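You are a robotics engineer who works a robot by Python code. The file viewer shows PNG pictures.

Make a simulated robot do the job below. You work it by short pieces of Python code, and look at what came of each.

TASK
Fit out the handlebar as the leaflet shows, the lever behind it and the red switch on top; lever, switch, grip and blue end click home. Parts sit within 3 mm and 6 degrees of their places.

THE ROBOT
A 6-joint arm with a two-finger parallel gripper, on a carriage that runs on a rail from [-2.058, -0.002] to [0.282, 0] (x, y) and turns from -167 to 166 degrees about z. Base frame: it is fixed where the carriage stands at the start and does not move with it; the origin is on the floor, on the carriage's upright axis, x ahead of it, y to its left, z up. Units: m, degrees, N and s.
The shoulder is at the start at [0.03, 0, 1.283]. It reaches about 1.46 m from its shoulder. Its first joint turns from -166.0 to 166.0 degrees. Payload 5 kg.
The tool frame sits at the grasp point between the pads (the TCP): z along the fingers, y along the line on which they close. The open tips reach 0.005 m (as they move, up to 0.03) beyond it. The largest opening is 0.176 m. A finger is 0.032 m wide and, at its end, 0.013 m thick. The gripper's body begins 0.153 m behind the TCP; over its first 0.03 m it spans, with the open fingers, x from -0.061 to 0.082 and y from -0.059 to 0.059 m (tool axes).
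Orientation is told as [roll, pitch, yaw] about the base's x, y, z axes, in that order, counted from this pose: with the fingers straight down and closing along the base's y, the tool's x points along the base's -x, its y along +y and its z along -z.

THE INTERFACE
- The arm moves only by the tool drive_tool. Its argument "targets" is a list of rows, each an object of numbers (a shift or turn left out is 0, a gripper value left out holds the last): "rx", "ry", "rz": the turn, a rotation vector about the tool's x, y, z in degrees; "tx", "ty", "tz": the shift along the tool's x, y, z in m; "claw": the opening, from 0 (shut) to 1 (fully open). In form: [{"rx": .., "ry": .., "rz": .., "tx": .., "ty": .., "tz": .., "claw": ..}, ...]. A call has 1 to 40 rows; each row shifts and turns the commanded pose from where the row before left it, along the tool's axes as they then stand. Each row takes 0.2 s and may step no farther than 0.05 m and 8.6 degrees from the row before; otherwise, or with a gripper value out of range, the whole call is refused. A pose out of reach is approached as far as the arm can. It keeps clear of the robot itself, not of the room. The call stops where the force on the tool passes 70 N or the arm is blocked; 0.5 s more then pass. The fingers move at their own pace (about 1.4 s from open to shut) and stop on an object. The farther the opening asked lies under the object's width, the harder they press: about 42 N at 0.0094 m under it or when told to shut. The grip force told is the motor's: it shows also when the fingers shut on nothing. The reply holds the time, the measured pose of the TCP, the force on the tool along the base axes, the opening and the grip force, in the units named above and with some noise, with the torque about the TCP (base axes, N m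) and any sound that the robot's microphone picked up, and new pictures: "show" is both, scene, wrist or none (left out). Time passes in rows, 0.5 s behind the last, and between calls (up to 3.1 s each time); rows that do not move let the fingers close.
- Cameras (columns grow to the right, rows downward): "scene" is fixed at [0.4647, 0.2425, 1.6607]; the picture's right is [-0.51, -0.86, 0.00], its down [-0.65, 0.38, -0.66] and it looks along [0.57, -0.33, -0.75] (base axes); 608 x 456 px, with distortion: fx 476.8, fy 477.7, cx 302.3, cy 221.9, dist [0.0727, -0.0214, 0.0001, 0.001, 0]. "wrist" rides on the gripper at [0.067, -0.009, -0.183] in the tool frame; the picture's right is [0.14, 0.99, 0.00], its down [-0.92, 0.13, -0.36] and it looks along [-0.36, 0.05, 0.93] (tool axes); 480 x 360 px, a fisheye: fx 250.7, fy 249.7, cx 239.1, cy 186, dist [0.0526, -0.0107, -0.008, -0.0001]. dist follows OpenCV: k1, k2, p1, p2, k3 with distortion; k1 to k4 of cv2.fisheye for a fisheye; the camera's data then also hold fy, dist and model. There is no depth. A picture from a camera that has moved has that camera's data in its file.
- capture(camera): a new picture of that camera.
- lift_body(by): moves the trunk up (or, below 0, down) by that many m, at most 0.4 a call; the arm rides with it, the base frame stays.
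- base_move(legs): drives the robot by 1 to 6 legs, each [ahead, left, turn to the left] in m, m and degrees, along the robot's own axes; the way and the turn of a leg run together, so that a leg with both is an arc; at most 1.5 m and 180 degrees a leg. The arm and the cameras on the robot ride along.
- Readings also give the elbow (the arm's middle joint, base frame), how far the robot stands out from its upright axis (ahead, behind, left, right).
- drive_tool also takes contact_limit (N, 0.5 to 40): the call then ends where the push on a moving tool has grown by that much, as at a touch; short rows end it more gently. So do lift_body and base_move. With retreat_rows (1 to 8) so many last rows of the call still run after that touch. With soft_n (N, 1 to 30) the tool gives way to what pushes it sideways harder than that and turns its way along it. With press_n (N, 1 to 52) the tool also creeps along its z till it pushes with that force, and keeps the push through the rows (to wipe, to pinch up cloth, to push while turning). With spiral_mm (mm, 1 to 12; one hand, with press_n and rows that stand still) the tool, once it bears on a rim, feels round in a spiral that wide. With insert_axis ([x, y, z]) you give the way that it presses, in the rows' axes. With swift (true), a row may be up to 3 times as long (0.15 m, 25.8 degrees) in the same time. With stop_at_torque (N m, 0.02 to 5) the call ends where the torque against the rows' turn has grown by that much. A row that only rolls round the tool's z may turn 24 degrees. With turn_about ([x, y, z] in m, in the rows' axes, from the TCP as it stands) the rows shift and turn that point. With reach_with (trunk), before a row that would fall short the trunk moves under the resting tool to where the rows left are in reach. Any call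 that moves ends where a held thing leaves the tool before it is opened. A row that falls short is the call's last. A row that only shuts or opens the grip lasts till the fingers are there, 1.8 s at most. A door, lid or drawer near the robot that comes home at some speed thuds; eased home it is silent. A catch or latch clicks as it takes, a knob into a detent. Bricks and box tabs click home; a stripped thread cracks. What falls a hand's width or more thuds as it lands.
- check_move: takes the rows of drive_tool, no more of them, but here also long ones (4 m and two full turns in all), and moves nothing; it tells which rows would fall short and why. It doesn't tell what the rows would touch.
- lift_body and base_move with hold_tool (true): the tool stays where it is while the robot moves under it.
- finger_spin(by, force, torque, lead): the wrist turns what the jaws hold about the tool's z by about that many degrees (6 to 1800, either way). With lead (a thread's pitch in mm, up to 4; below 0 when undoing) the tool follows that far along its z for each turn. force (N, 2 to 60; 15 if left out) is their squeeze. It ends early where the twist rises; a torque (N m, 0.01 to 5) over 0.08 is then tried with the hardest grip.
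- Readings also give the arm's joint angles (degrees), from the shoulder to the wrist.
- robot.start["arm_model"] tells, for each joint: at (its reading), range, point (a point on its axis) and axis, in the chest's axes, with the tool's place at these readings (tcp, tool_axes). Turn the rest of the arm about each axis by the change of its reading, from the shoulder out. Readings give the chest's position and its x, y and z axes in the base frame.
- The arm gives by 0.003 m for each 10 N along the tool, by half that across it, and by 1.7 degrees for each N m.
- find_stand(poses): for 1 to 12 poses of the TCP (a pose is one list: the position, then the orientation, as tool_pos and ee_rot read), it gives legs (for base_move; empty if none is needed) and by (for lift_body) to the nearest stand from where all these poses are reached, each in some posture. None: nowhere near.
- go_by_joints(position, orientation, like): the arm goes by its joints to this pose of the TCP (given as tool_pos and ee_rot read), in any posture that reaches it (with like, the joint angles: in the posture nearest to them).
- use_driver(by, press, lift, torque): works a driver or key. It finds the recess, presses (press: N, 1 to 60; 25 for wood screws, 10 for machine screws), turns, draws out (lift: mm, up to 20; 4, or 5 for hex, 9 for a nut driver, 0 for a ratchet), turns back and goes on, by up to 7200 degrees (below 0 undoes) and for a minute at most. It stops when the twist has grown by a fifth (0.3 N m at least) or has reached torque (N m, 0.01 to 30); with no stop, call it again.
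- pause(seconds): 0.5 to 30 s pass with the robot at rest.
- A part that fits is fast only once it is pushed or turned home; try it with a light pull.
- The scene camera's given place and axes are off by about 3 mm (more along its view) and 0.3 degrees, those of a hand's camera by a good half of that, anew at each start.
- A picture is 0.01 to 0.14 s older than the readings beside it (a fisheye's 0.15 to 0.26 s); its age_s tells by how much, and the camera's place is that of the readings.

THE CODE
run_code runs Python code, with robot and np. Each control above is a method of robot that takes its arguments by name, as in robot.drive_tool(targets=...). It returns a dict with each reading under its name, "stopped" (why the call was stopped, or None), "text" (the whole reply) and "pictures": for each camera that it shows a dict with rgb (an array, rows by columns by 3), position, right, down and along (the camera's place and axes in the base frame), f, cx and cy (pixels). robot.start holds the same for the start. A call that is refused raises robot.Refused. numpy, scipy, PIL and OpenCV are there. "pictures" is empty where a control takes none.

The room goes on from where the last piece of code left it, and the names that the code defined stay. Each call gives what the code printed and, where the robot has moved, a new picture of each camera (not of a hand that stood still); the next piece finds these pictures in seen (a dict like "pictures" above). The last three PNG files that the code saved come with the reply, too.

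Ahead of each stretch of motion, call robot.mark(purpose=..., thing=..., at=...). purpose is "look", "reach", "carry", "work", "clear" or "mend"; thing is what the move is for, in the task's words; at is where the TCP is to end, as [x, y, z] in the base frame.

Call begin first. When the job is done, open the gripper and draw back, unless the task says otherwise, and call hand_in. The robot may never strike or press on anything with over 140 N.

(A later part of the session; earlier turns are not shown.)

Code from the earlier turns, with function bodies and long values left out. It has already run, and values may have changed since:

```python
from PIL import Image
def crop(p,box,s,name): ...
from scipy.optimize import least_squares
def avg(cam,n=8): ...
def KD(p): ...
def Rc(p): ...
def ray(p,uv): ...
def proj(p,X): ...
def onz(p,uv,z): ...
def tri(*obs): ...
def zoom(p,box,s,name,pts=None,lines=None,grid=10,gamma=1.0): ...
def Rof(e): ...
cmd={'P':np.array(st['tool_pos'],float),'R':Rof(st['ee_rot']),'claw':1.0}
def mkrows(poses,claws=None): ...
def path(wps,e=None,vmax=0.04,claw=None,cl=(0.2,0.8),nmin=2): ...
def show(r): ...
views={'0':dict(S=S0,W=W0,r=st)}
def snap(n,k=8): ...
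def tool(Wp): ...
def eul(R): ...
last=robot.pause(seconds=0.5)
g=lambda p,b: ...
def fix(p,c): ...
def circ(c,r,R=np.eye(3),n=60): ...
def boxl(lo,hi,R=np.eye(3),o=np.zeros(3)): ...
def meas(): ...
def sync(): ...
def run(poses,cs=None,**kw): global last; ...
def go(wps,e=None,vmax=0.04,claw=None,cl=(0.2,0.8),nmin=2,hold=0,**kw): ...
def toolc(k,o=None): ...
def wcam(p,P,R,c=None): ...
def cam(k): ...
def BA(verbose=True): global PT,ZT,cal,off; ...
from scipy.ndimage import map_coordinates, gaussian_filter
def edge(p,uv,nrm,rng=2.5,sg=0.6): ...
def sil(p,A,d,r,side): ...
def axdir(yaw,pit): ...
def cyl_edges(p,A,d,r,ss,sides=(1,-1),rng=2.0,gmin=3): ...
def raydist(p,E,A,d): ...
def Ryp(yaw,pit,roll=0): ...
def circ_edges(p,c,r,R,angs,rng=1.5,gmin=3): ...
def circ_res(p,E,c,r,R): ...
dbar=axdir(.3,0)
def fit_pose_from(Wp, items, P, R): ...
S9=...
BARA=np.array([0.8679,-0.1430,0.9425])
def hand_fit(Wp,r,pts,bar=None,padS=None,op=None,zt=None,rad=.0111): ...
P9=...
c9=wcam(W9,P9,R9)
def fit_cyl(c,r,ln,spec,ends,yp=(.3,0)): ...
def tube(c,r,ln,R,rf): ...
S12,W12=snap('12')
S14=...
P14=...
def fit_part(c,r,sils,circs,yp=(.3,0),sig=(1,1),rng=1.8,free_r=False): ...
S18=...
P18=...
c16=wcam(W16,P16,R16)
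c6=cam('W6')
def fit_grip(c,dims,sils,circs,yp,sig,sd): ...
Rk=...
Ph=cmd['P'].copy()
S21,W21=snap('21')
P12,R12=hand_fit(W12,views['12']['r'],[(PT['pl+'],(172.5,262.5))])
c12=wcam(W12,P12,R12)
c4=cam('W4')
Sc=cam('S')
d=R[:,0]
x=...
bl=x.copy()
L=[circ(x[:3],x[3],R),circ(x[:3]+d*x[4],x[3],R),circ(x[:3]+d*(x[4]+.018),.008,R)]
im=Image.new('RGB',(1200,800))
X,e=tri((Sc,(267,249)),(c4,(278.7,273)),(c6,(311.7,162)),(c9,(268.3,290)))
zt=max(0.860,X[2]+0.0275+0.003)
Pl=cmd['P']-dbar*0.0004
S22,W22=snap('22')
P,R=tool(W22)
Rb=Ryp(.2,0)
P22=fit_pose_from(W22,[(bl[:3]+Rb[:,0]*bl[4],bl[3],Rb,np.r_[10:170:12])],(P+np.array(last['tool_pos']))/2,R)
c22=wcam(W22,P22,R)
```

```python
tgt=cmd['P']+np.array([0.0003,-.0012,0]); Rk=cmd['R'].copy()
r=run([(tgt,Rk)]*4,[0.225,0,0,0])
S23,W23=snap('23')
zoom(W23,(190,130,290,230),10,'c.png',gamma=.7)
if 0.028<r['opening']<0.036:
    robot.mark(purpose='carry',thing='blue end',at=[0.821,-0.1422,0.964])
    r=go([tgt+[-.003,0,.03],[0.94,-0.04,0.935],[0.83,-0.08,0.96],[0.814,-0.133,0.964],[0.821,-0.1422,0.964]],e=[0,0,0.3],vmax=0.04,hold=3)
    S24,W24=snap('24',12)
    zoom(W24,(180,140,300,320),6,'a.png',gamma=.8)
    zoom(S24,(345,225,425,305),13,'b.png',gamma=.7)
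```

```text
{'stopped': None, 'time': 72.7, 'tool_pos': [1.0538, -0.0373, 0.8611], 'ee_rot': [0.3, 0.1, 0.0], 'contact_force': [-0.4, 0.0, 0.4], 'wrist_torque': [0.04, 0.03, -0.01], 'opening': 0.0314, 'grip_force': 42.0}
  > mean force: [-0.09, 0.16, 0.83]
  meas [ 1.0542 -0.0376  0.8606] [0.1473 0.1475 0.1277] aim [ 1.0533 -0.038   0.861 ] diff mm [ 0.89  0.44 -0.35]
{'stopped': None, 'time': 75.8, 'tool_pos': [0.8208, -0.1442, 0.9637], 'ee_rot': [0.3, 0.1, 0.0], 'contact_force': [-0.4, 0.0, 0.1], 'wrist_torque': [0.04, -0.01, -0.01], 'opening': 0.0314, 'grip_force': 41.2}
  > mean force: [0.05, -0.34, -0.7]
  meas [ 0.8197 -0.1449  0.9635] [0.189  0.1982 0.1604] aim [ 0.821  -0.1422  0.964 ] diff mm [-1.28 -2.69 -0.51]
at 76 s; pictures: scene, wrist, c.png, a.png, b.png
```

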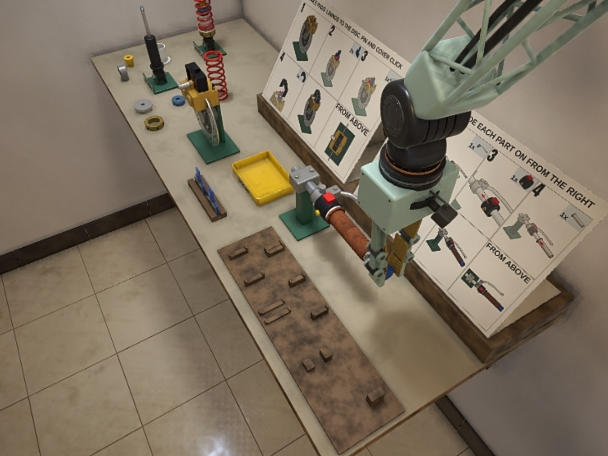

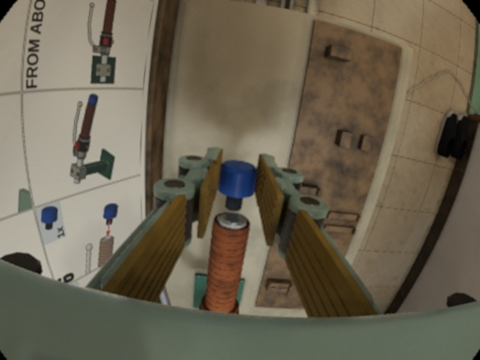

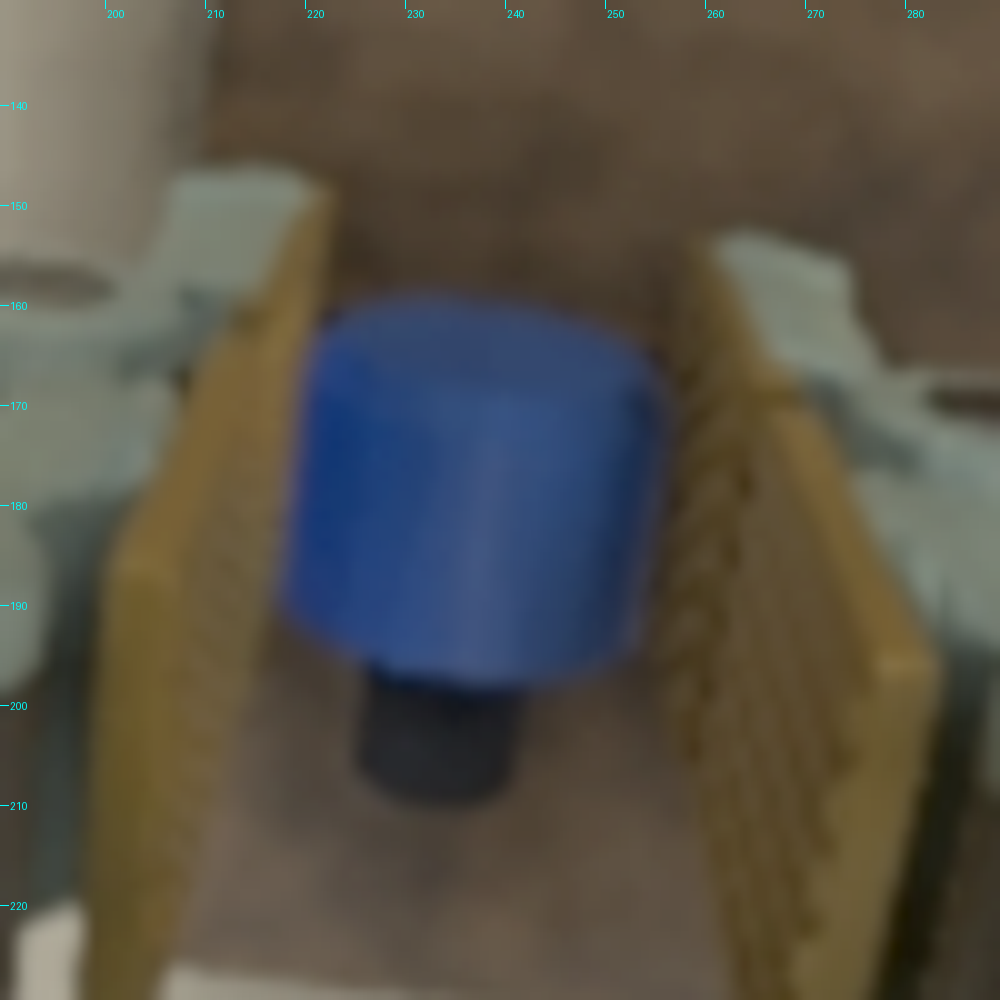

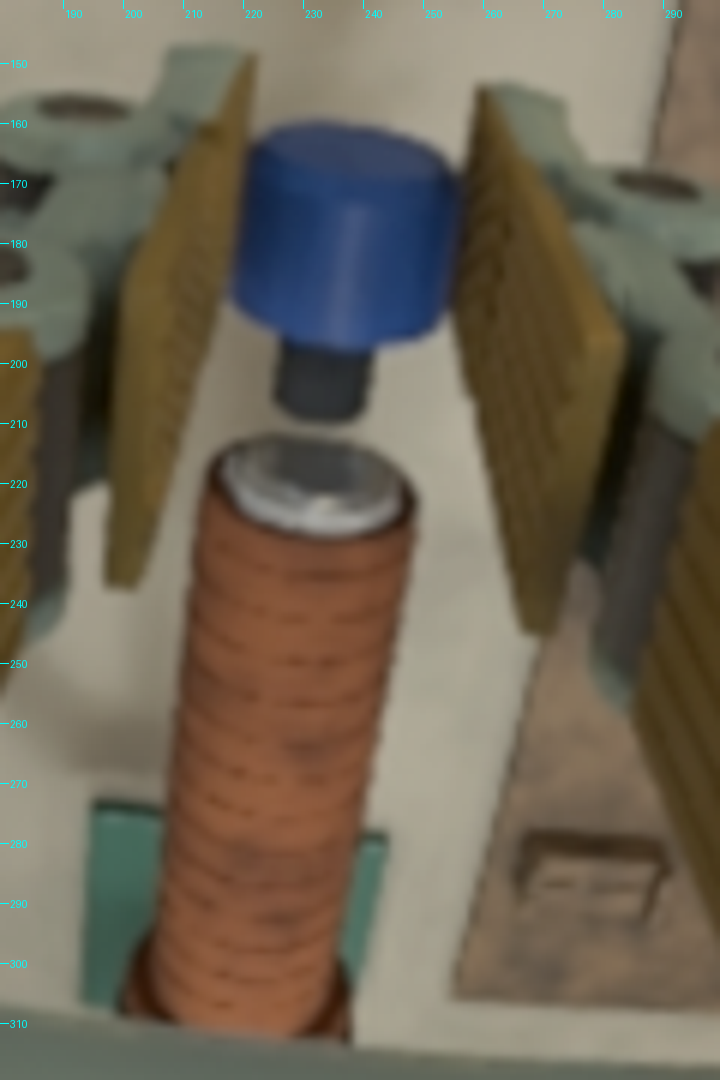

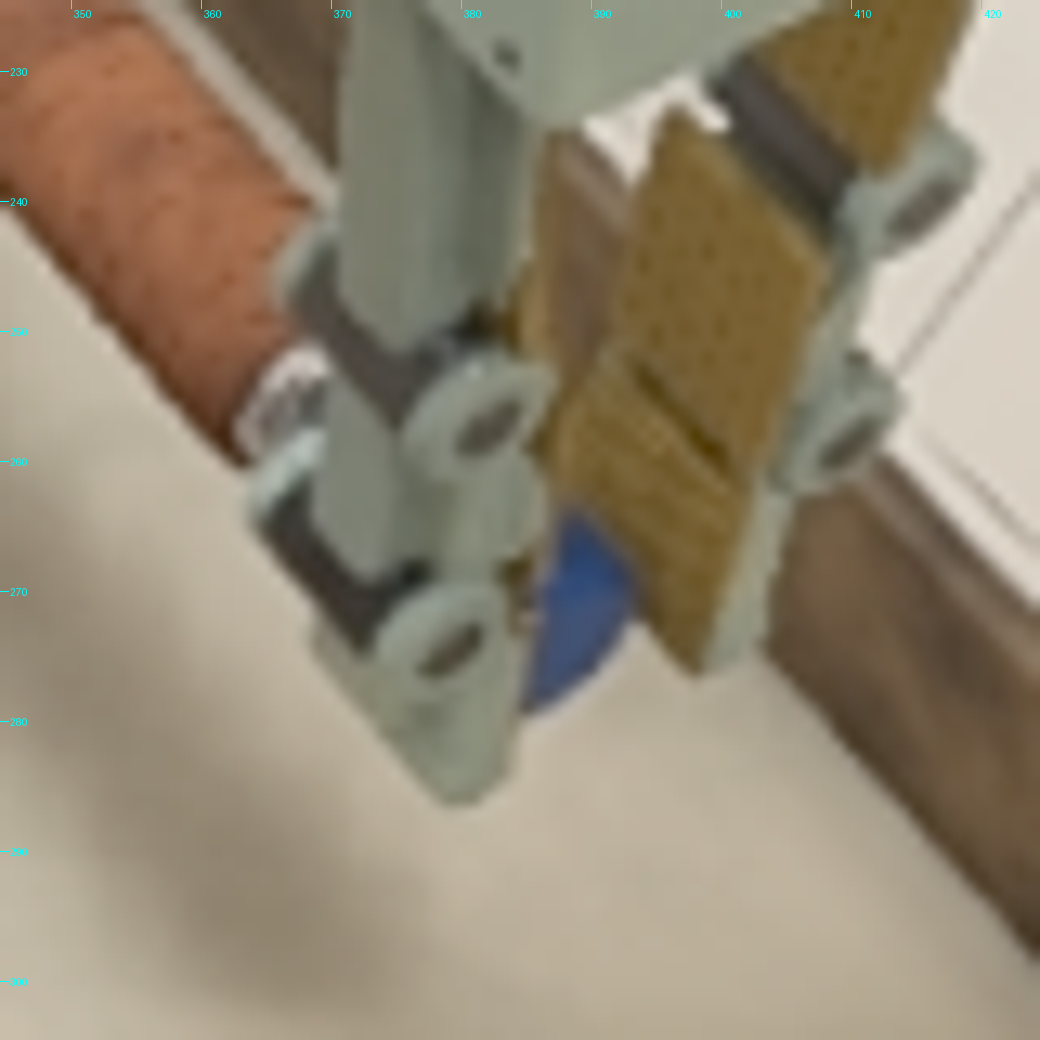

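```python
P24,R24=hand_fit(W24,last,[(PT['pl-'],(194.7,273.7)),(PT['pl+'],(244.2,279.3))],bar=np.arange(.012,.085,.002),rad=.0172,padS=[(1,-1,(398.3,276.6))],op=.0314,zt=.0275)
c24=wcam(W24,P24,R24); S24c=fix(S24,cal); S22c=fix(S22,cal)
print('grip on the bar'); cg,ypg,_=fit_part(BARA+np.array([.003,0,0]),.0172,[(c24,np.r_[.01:.08:.002],(1,-1)),(S22c,np.r_[.006:.1:.003],(1,-1))],[(c24,0,.0166,np.r_[-180:0:15])],yp=(.3,0),sig=(.3,.3),free_r=True)
print('blue'); c,yp,pts=fit_part(P24+np.array([-.0022,-.0002,-.0203]),.016,[],[(c24,0,.016,np.r_[200:345:10]),(c24,bl[4],.016,np.r_[5:60:8,125:180:8]),(c24,.039,.0072,np.r_[10:175:15]),(S24c,0,.016,np.r_[215:290:8])],yp=(.15,0),sig=(.3,.3))
R=Ryp(*yp); print('tip',c+R[:,0]*.039,'in hand',c-P24)
L=[circ(c,.016,R),circ(c+R[:,0]*bl[4],.016,R),circ(c+R[:,0]*.039,.0072,R),circ(BARA,.0111,R),circ(BARA,.008,R)]
zoom(c24,(195,150,280,245),11,'a.png',gamma=.8,lines=[proj(c24,l) for l in L],pts=pts['fisheye'])
zoom(S24c,(355,245,405,290),20,'b.png',gamma=.7,lines=[proj(S24c,l) for l in L],pts=pts['radial'])
```

```text
hand [ 0.8218 -0.1435  0.9616] [0.1348 0.1634 0.2266] prior [ 0.8203 -0.1445  0.9636] pt res [-0.2  0.1 -0.2  0.3]
 bar edges [17.3 17.4 17.4 17.3 17.3 17.3 17.4 17.5 17.8 17.4] [-17.3 -17.3 -17.5 -17.4 -17.4 -17.7 -17.5 -17.6 -17.6 -17.7]
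grip on the bar
rear [ 0.8717 -0.1429  0.9412] yaw,pitch [0.2512 0.0198] r 0.017550457982538858 rms 0.15760240029011233
blue
rear [ 0.8189 -0.1436  0.9408] yaw,pitch [ 0.1033 -1.4309] r 0.016 rms 0.5757814800313164
tip [ 0.8579 -0.1435  0.9399] in hand [-0.0029 -0.0001 -0.0208]
at 76 s; pictures: a.png, b.png
```

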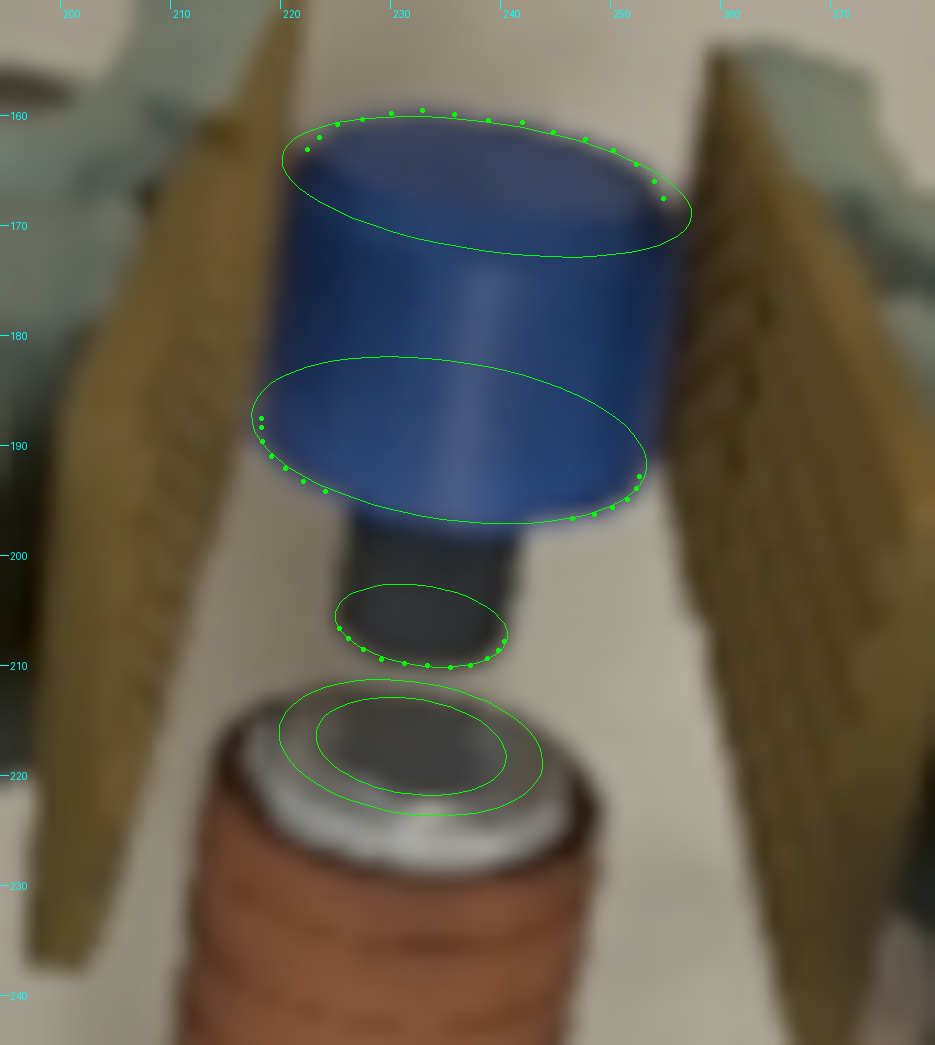

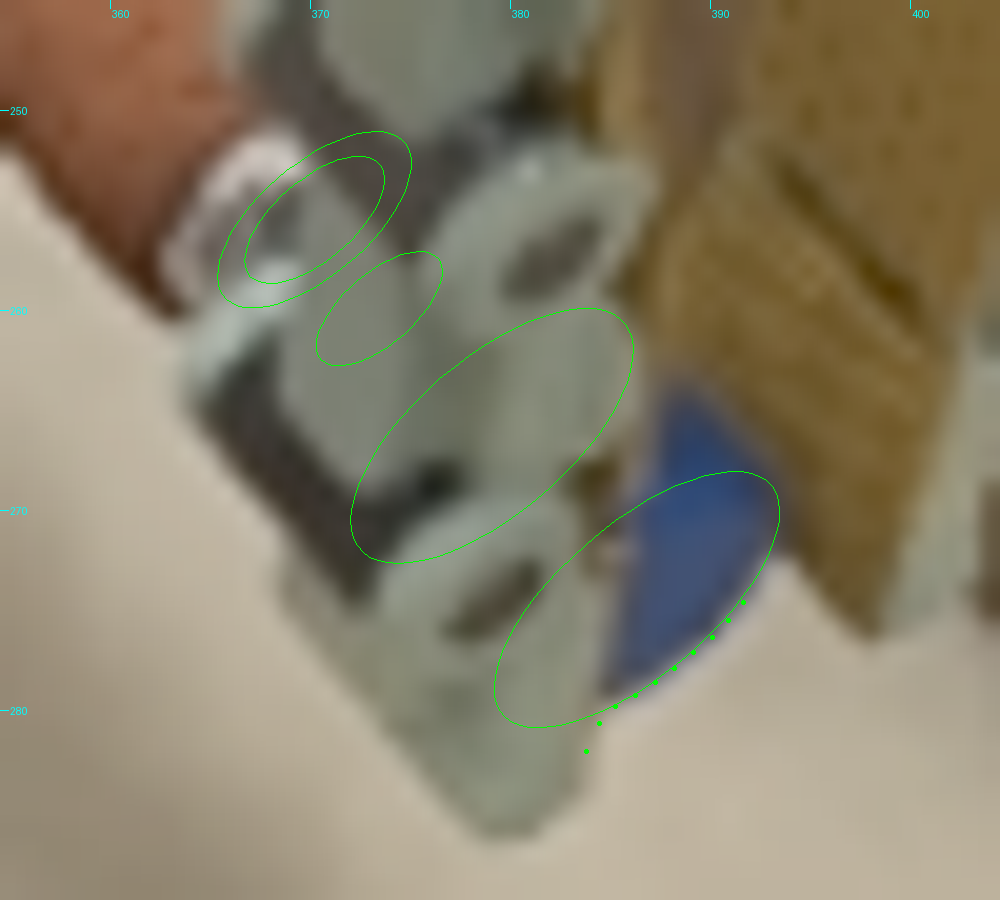

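```python
def finger_match(Sa,Pa,opa,Sb,Pb,opb):
    # near finger's tip link and knuckle, as a patch that moves with the hand
    Xa=Pa+np.array([-.012,opa/2+.012,.005]); Xb=Pb+np.array([-.012,opb/2+.012,.005])
    ua,ub=proj(Sc,Xa),proj(Sc,Xb)
    ga=gaussian_filter(Sa['rgb'].astype(float).mean(2),.6); gb=gaussian_filter(Sb['rgb'].astype(float).mean(2),.6)
    G=np.array([[i,j] for i in np.arange(-9,5,.5) for j in np.arange(-9,11,.5) if j<i*1.1+10 and j>-i*.9-13])
    A=map_coordinates(ga,(ua+G).T[::-1],order=3)
    s=least_squares(lambda x:map_coordinates(gb,(ub+x[:2]+G*(1+x[4])).T[::-1],order=3)*x[2]+x[3]-A,[0,0,1,0,0],loss='soft_l1',f_scale=4,x_scale=[1,1,.1,10,.01])
    J=np.array([(proj(Sc,Xb+e*1e-3)-ub) for e in np.eye(3)]).T
    dxz=np.linalg.solve(J[:,[0,2]],s.x[:2]); print('px',s.x[:2],'rms',np.std(s.fun).round(1),'-> dx,dz mm',dxz, 'z',Pb[2]+dxz[1]/1e3)
for Sa,Pa,op in[(S18,P18,.0331),(S14,P14,.0265),(S9,P9,.0464)]:
    finger_match(Sa,Pa,op,S24,P24,.0314)
finger_match(S14,P14,.0265,S18,P18,.0331); finger_match(S9,P9,.0464,S18,P18,.0331)
P,R=tool(W24); print(P,last['tool_pos'],cmd['P'])
BARA_=BARA.copy(); BARA=np.array([.8679,-.143,.9414])
P24b,R24b=hand_fit(W24,last,[(PT['pl-'],(194.7,273.7)),(PT['pl+'],(244.2,279.3))],bar=np.arange(.012,.085,.002),rad=.0176); BARA=BARA_
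```

```text
px [ 0.1346 -0.8788] rms 7.6 -> dx,dz mm [0.1107 2.5378] z 0.964182482214156
px [-0.0934 -0.4735] rms 6.4 -> dx,dz mm [0.4454 0.8864] z 0.9625311123154175
px [ 0.3713 -0.3956] rms 5.5 -> dx,dz mm [-0.6723  2.043 ] z 0.963687668404917
px [-0.2594  0.4384] rms 6.2 -> dx,dz mm [ 0.3394 -1.7952] z 0.9593936303988458
px [0.1227 0.4479] rms 7.8 -> dx,dz mm [-0.4988 -0.7268] z 0.9604620428573537
[ 0.8197 -0.1449  0.9635] [0.8208, -0.1442, 0.9637] [ 0.821  -0.1422  0.964 ]
hand [ 0.8207 -0.1436  0.9632] [0.1662 0.1643 0.1942] prior [ 0.8203 -0.1445  0.9636] pt res [-0.   0.  -0.2  0.2]
 bar edges [17.5 17.7 17.6 17.5 17.5 17.7 17.7 17.7 18.2 17.7] [-17.5 -17.6 -17.8 -17.6 -17.7 -18.  -17.7 -17.9 -17.8 -18. ]
at 76 s; pictures: none, as the robot has not moved
```

```python
P0=cmd['P'].copy(); Rk=cmd['R'].copy(); corr=np.array([0,.0004,0])
robot.mark(purpose='work',thing='blue end',at=list(P0+corr+dbar*.027))
r=run([(P0+corr+dbar*s,Rk) for s in(.004,.007,.010,.012,.014,.016,.018)],contact_limit=8)
if not r['stopped']:
    P1=cmd['P'].copy()
    r=run([(P1+dbar*s,Rk) for s in np.arange(.002,.0221,.002)],contact_limit=28)
S25,W25=snap('25')
zoom(W25,(195,150,280,245),11,'a.png',gamma=.8)
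```

```text
{'stopped': "stopped in row 6: the force on the tool changed by as much as was asked; the commanded pose now lies on the row's line, as far along as the tool got", 'time': 77.4, 'tool_pos': [0.8311, -0.1422, 0.9626], 'ee_rot': [0.2, 0.4, 0.2], 'contact_force': [0.1, 0.7, -0.4], 'wrist_torque': [0.02, 0.04, 0.02], 'opening': 0.0314, 'grip_force': 42.2}
  > stopped in row 6: the force on the tool changed by as much as was asked; the commanded pose now lies on the row's line, as far along as the tool got
  meas [ 0.8303 -0.1432  0.9637] [0.2125 0.5755 0.159 ] aim [ 0.839  -0.1417  0.964 ] diff mm [-8.69 -1.52 -0.33]
at 77 s; pictures: scene, wrist, a.png
```

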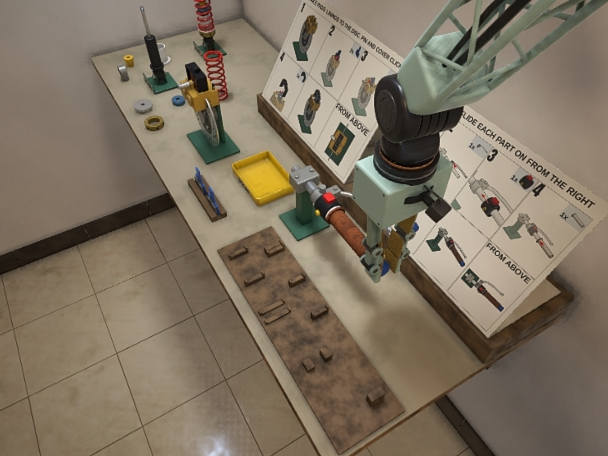

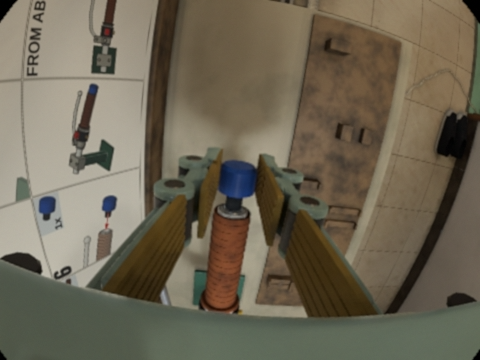

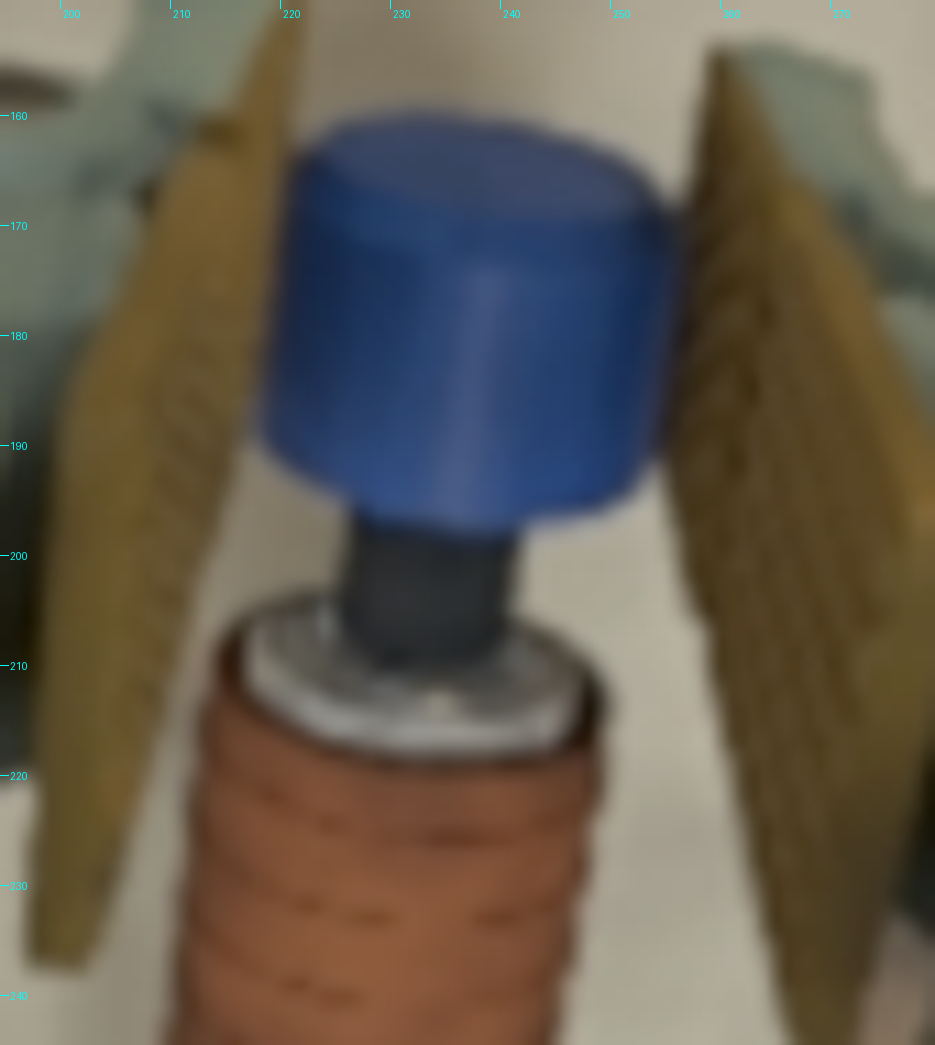

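```python
last=robot.pause(seconds=0.5); show(last)
S25,W25=snap('25',16)
# shift of the grip's end between the two wrist pictures, from patches clear of the stem
def patch_shift(Wa,Wb,G,x0):
    ga=gaussian_filter(Wa['rgb'].astype(float).mean(2),.5); gb=gaussian_filter(Wb['rgb'].astype(float).mean(2),.5)
    A=map_coordinates(ga,G.T[::-1],order=3); m=G.mean(0)
    s=least_squares(lambda x:map_coordinates(gb,(m+(G-m)*(1+np.array([x[4],x[5]]))+x[:2]).T[::-1],order=3)*x[2]+x[3]-A,[*x0,1,0,0,0],loss='soft_l1',f_scale=3,x_scale=[1,1,.1,10,.01,.01]); return m,s.x,np.std(s.fun)
G=np.array([[u,v] for u in np.arange(211,252,.5) for v in np.arange(212,234,.5) if ((u-232)/12)**2+((v-216)/8)**2>1])
print(patch_shift(W24,W25,G,(1,-10)))
im=Image.new('RGB',(1100,1320))
im.paste(zoom(W24,(208,202,258,232),22,None,gamma=.6,grid=5),(0,0)); im.paste(zoom(W25,(208,192,258,222),22,None,gamma=.6,grid=5),(0,660)); im.save('a.png')
for nm,Wp,v0 in(('24',W24,200),('25',W25,195)):
    g=Wp['rgb'].astype(float).mean(2); vs=np.arange(v0,v0+32,1.); print(nm,[(int(v),int(map_coordinates(g,[[v],[232.8-(v-206)*.14+(-0.0 if nm=='25' else .4)]],order=1)[0])) for v in vs])
```

```text
{'stopped': None, 'time': 77.9, 'tool_pos': [0.831, -0.1423, 0.9626], 'ee_rot': [0.0, 0.1, 0.1], 'contact_force': [0.8, -0.3, 0.2], 'wrist_torque': [-0.03, 0.04, 0.01], 'opening': 0.0314, 'grip_force': 41.3}
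  > mean force: [-0.7, -0.26, -0.01]
(array([230.9691, 224.8164]), array([ 0.5397, -9.8755,  0.9292,  4.5599,  0.0133, -0.064 ]), np.float64(10.992108226630762))
24 [(200, 26), (201, 28), (202, 30), (203, 32), (204, 33), (205, 34), (206, 34), (207, 34), (208, 33), (209, 36), (210, 59), (211, 84), (212, 77), (213, 55), (214, 42), (215, 41), (216, 43), (217, 43), (218, 43), (219, 43), (220, 42), (221, 50), (222, 74), (223, 102), (224, 120), (225, 134), (226, 141), (227, 123), (228, 81), (229, 51), (230, 52), (231, 60)]
25 [(195, 79), (196, 75), (197, 57), (198, 37), (199, 28), (200, 27), (201, 28), (202, 30), (203, 32), (204, 34), (205, 34), (206, 33), (207, 32), (208, 30), (209, 29), (210, 34), (211, 43), (212, 55), (213, 80), (214, 97), (215, 114), (216, 124), (217, 101), (218, 60), (219, 40), (220, 52), (221, 63), (222, 65), (223, 65), (224, 66), (225, 61), (226, 60)]
at 78 s; pictures: scene, wrist, a.png
```

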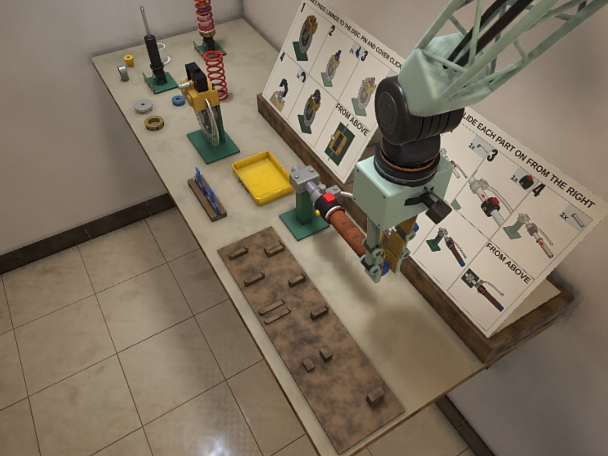

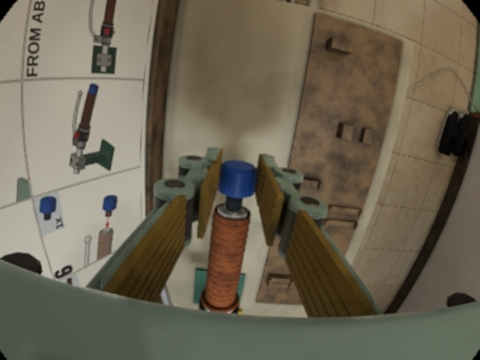

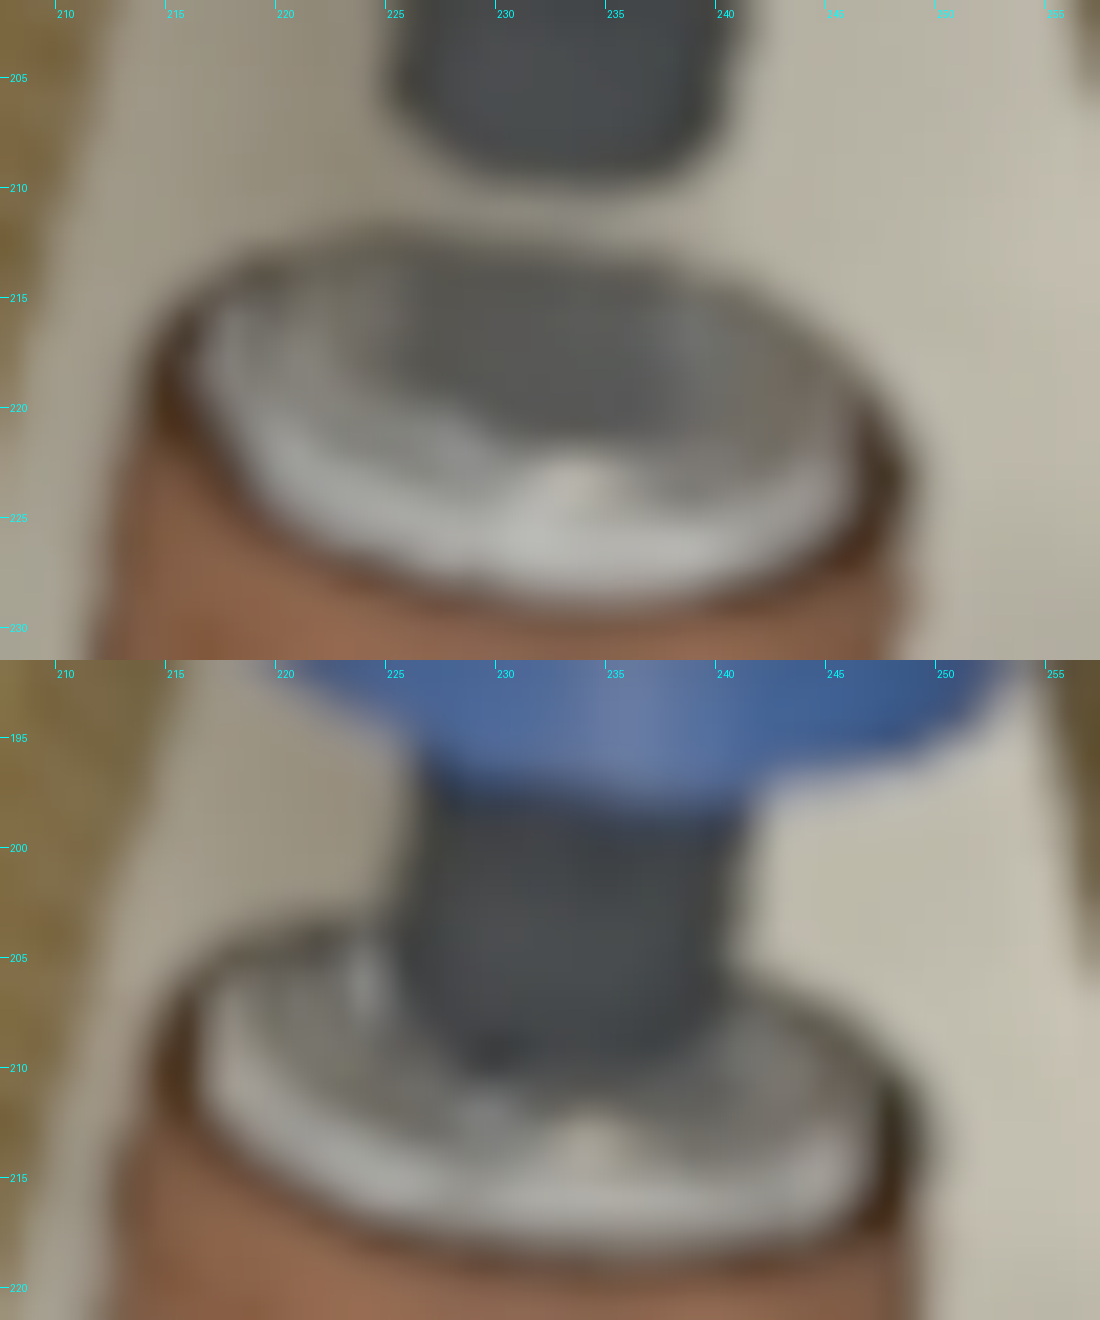

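```python
cmd['R']=Rk.copy(); cmd['P']=P0+corr+dbar*(0.831-P0[0]); Pc=cmd['P'].copy(); up=np.array([0,0,.0014])
robot.mark(purpose='work',thing='blue end',at=list(Pc+up+dbar*.017))
r=run([(Pc+up+dbar*s,Rk) for s in(-.0007,-.0007,.001,.003,.005,.007,.009)],contact_limit=8)
if not r['stopped']:
    P1=cmd['P'].copy()
    r=run([(P1+dbar*s,Rk) for s in np.arange(.002,.0221,.002)],contact_limit=28)
S26,W26=snap('26')
zoom(W26,(195,150,280,245),11,'a.png',gamma=.8)
```

```text
{'stopped': None, 'time': 79.7, 'tool_pos': [0.8395, -0.1416, 0.9648], 'ee_rot': [0.0, 0.2, 0.1], 'contact_force': [-4.4, -1.9, 3.4], 'wrist_torque': [0.0, -0.02, -0.06], 'opening': 0.0314, 'grip_force': 41.5}
  meas [ 0.8396 -0.1419  0.9642] [-0.0558  0.2758  0.0979] aim [ 0.84   -0.1417  0.9654] diff mm [-0.42 -0.25 -1.23]
{'stopped': "stopped in row 11: the force on the tool changed by as much as was asked; the commanded pose now lies on the row's line, as far along as the tool got", 'time': 82.5, 'tool_pos': [0.8474, -0.1419, 0.9646], 'ee_rot': [0.3, 1.1, 0.2], 'contact_force': [-5.2, 0.3, 2.3], 'wrist_torque': [0.01, 0.26, 0.02], 'opening': 0.0314, 'grip_force': 41.8}
  > heard: snap
  > stopped in row 11: the force on the tool changed by as much as was asked; the commanded pose now lies on the row's line, as far along as the tool got
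  meas [ 0.8477 -0.1423  0.9635] [0.3511 1.0661 0.2293] aim [ 0.862  -0.1416  0.9654] diff mm [-14.28  -0.72  -1.86]
at 82 s; pictures: scene, wrist, a.png
```

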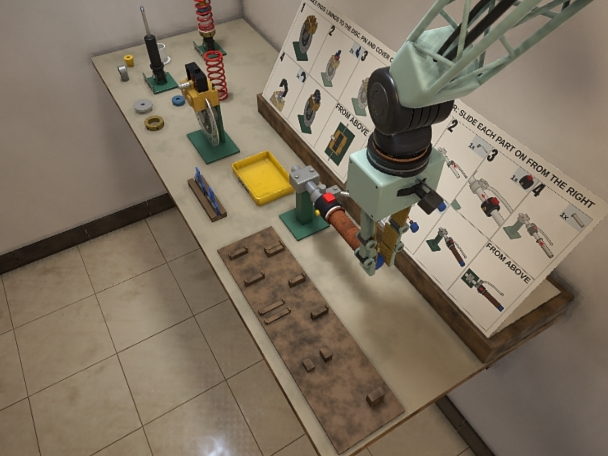

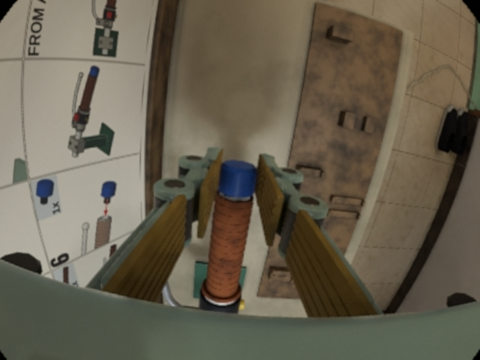

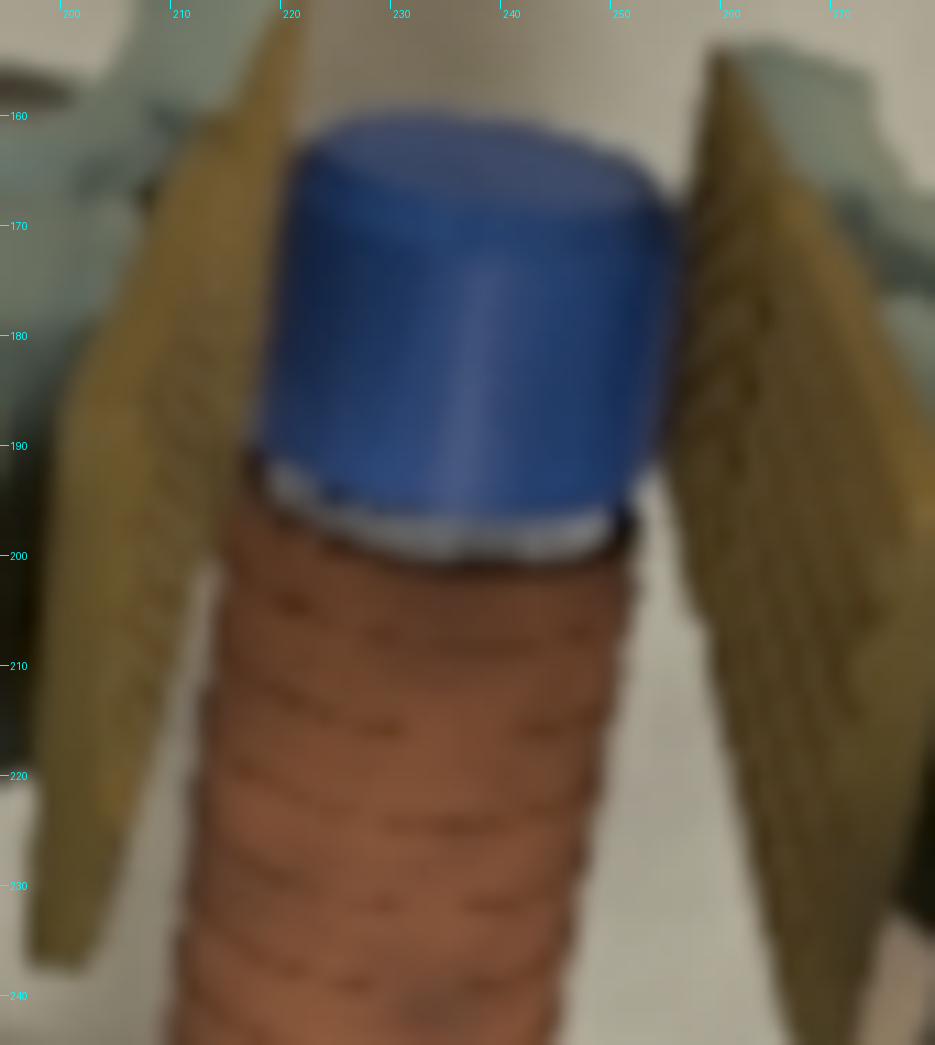

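```python
cmd['R']=Rk.copy(); cmd['P']=P1+dbar*(0.8483-P1[0])
Ph=cmd['P'].copy()
robot.mark(purpose='work',thing='blue end',at=list(Ph-dbar*.003))
r=run([(Ph-dbar*s,Rk) for s in (.0012,.0024,.0032,.0032,.0032)])
S27,W27=snap('27')
zoom(W27,(195,150,280,245),11,'a.png',gamma=.8)
```

```text
{'stopped': None, 'time': 83.5, 'tool_pos': [0.8471, -0.1425, 0.9641], 'ee_rot': [0.3, -0.2, 0.2], 'contact_force': [1.3, 2.4, -0.3], 'wrist_torque': [0.0, 0.04, 0.07], 'opening': 0.0314, 'grip_force': 41.3}
  > mean force: [0.87, 2.32, -0.1]
  meas [ 0.8471 -0.1426  0.9634] [0.4591 0.0407 0.1578] aim [ 0.8451 -0.1417  0.9654] diff mm [ 2.02 -0.96 -1.97]
at 84 s; pictures: scene, wrist, a.png
```

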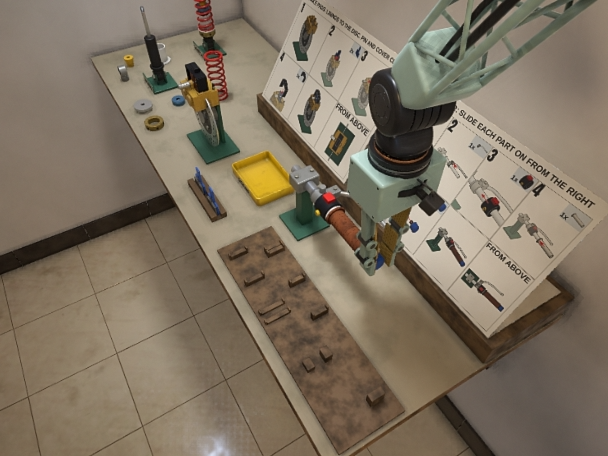

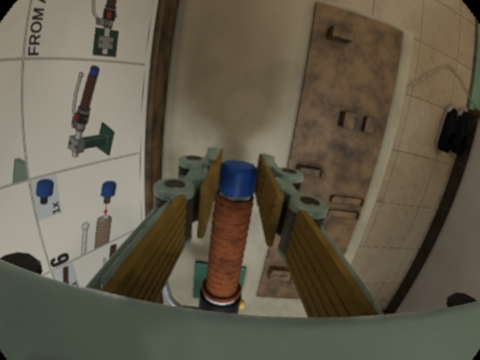

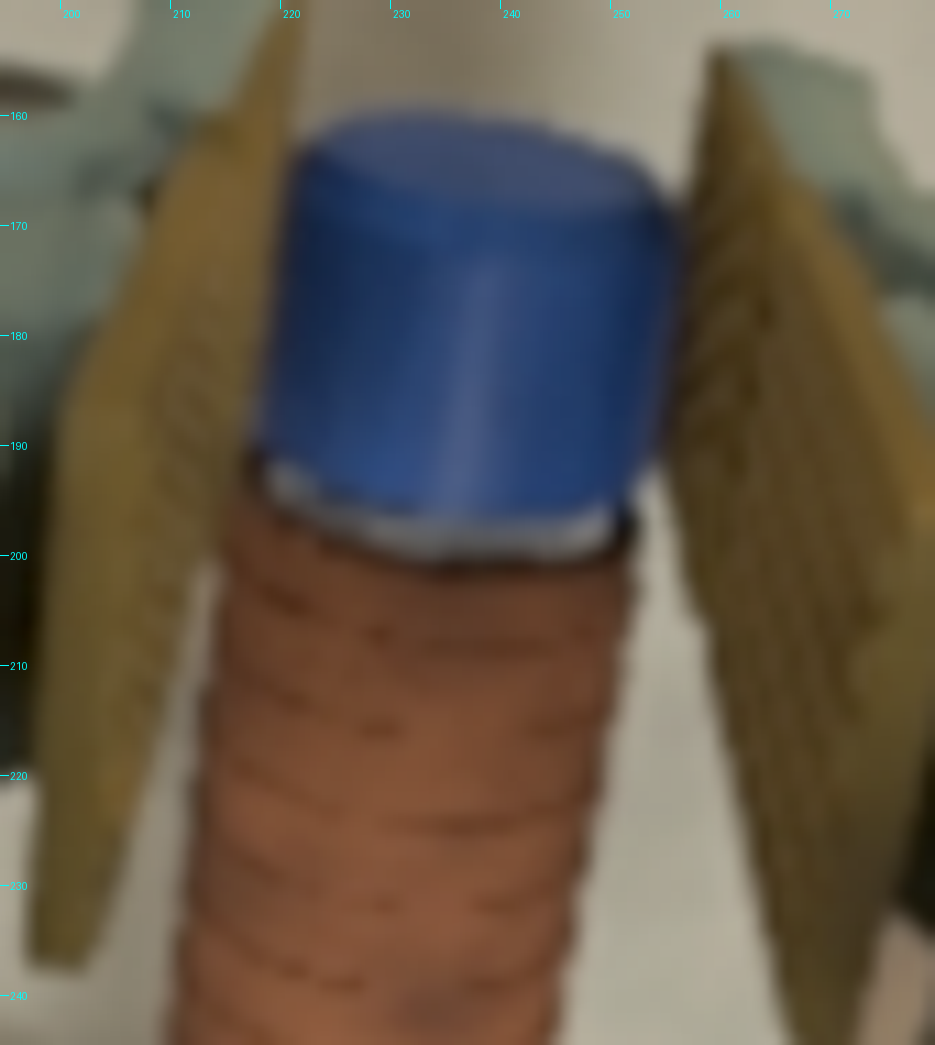

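```python
r=run([(Ph-dbar*s,Rk) for s in (.0044,.0054,.0054,.0054)])
S28,W28=snap('28')
G=np.array([[u,v] for u in np.arange(218,250,.5) for v in np.arange(196,212,.5)])
print(patch_shift(W26,W28,G,(0,0)))
zoom(W28,(195,150,280,245),11,'a.png',gamma=.8)
```

```text
{'stopped': None, 'time': 84.4, 'tool_pos': [0.8469, -0.1424, 0.964], 'ee_rot': [0.3, -0.3, 0.2], 'contact_force': [6.7, 0.5, 0.1], 'wrist_torque': [-0.02, -0.03, 0.0], 'opening': 0.0314, 'grip_force': 41.2}
  > mean force: [6.16, 0.24, -1.08]
  meas [ 0.8475 -0.1426  0.9643] [ 0.2112 -0.254   0.1309] aim [ 0.8429 -0.1417  0.9654] diff mm [ 4.57 -0.87 -1.07]
(array([233.75, 203.75]), array([-0.2229, -0.0162,  0.9781,  0.0243,  0.0312, -0.0106]), np.float64(3.448306144840786))
at 84 s; pictures: scene, wrist, a.png
```

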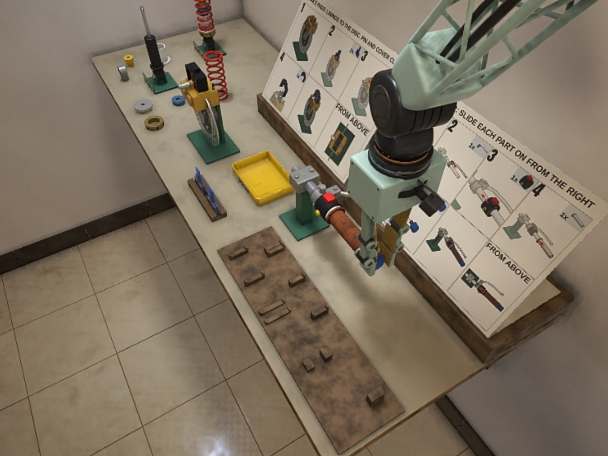

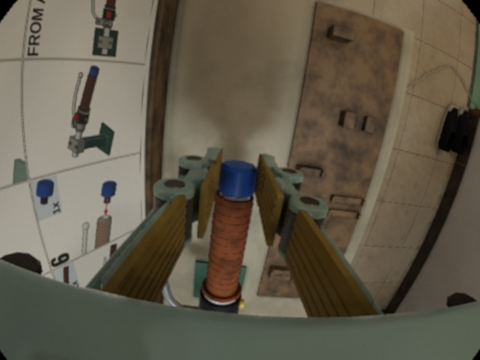

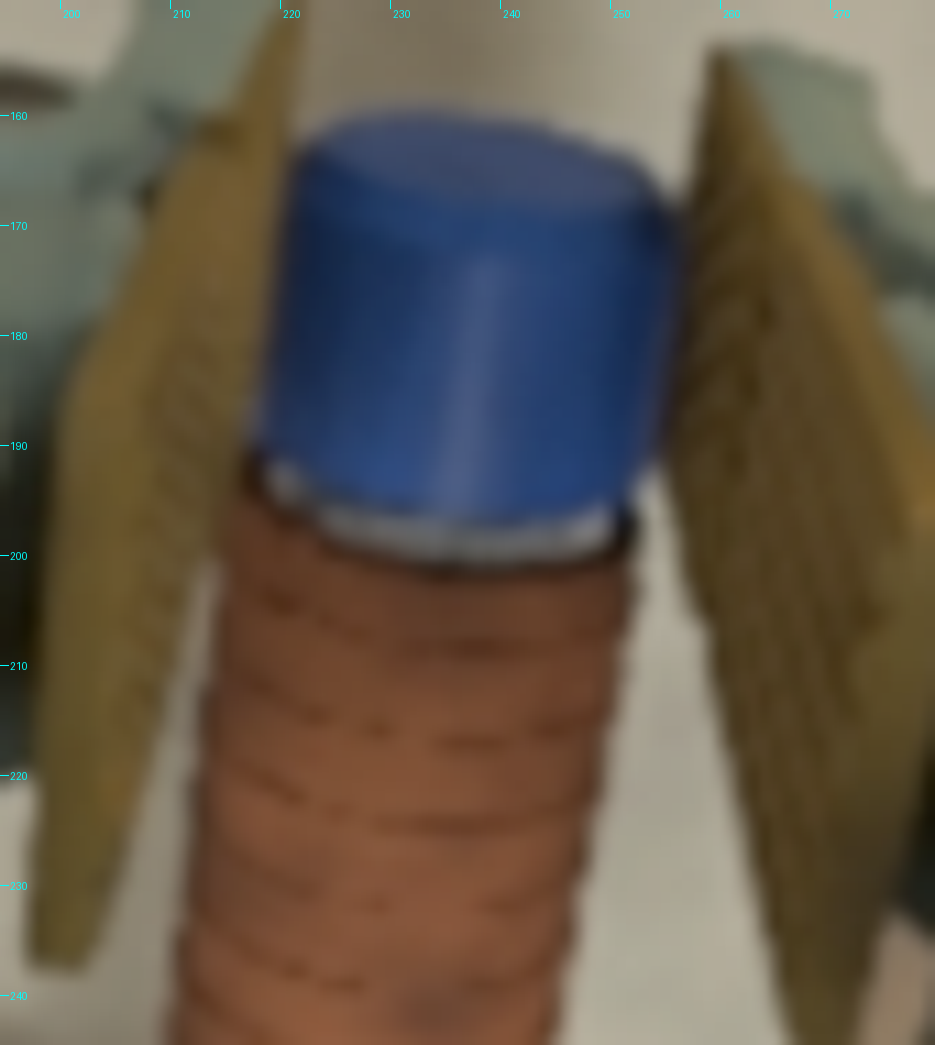

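```python
Pl=Ph-dbar*0.003
robot.mark(purpose='clear',thing='blue end',at=[0.77,-0.145,1.07])
r=run([(Pl,Rk),(Pl,Rk)],[0.40,0.40])
r=go([Pl+[-.012,0,.035],[0.77,-0.145,1.07]],vmax=0.04,hold=2)
S29,W29=snap('29',12)
S29c=fix(S29,cal); P29,R29=tool(W29); c29=wcam(W29,P29,R29)
zoom(S29,(285,155,410,280),8,'a.png',gamma=.85)
zoom(W29,(170,170,290,320),7,'b.png',gamma=.8)
ax=lambda x:BARA+dbar*(x-BARA[0])
def roll_of(uv,x,r,a0):
    s=least_squares(lambda q:proj(S29c,ax(x+q[1])+np.array([0,r*np.cos(q[0]),r*np.sin(q[0])]))-uv,[np.radians(a0),0]); return np.degrees(s.x[0])-a0,s.x[1]*1e3
print('lever ball roll deg, shift mm',roll_of((388.2,228.7),1.0345-.1296,.0707,180))
print('red top roll deg, shift mm',roll_of((328.5,196.2),.9945+.0187,.031,90))
zoom(S29,(0,0,608,456),2,'c.png',grid=0)
```

```text
{'stopped': None, 'time': 85.1, 'tool_pos': [0.8468, -0.1425, 0.964], 'ee_rot': [0.3, -0.3, 0.2], 'contact_force': [0.5, -0.4, 0.6], 'wrist_torque': [-0.02, 0.0, -0.03], 'opening': 0.0709, 'grip_force': 0.2}
  meas [ 0.8474 -0.1427  0.9643] [ 0.222  -0.2586  0.1237] aim [ 0.8453 -0.1417  0.9654] diff mm [ 2.09 -1.05 -1.06]
{'stopped': None, 'time': 86.8, 'tool_pos': [0.7712, -0.1455, 1.0685], 'ee_rot': [0.1, -0.1, 0.2], 'contact_force': [0.4, -0.2, 0.2], 'wrist_torque': [0.0, 0.03, 0.01], 'opening': 0.0709, 'grip_force': 0.1}
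  > mean force: [-0.52, -0.2, 0.29]
  meas [ 0.7709 -0.145   1.0683] [0.1717 0.0054 0.0988] aim [ 0.77  -0.145  1.07 ] diff mm [ 0.95 -0.02 -1.68]
lever ball roll deg, shift mm (np.float64(1.6529076883282698), np.float64(-0.16367751115569387))
red top roll deg, shift mm (np.float64(-0.4176465072690547), np.float64(0.25568169292508436))
at 87 s; pictures: scene, wrist, a.png, b.png, c.png
```

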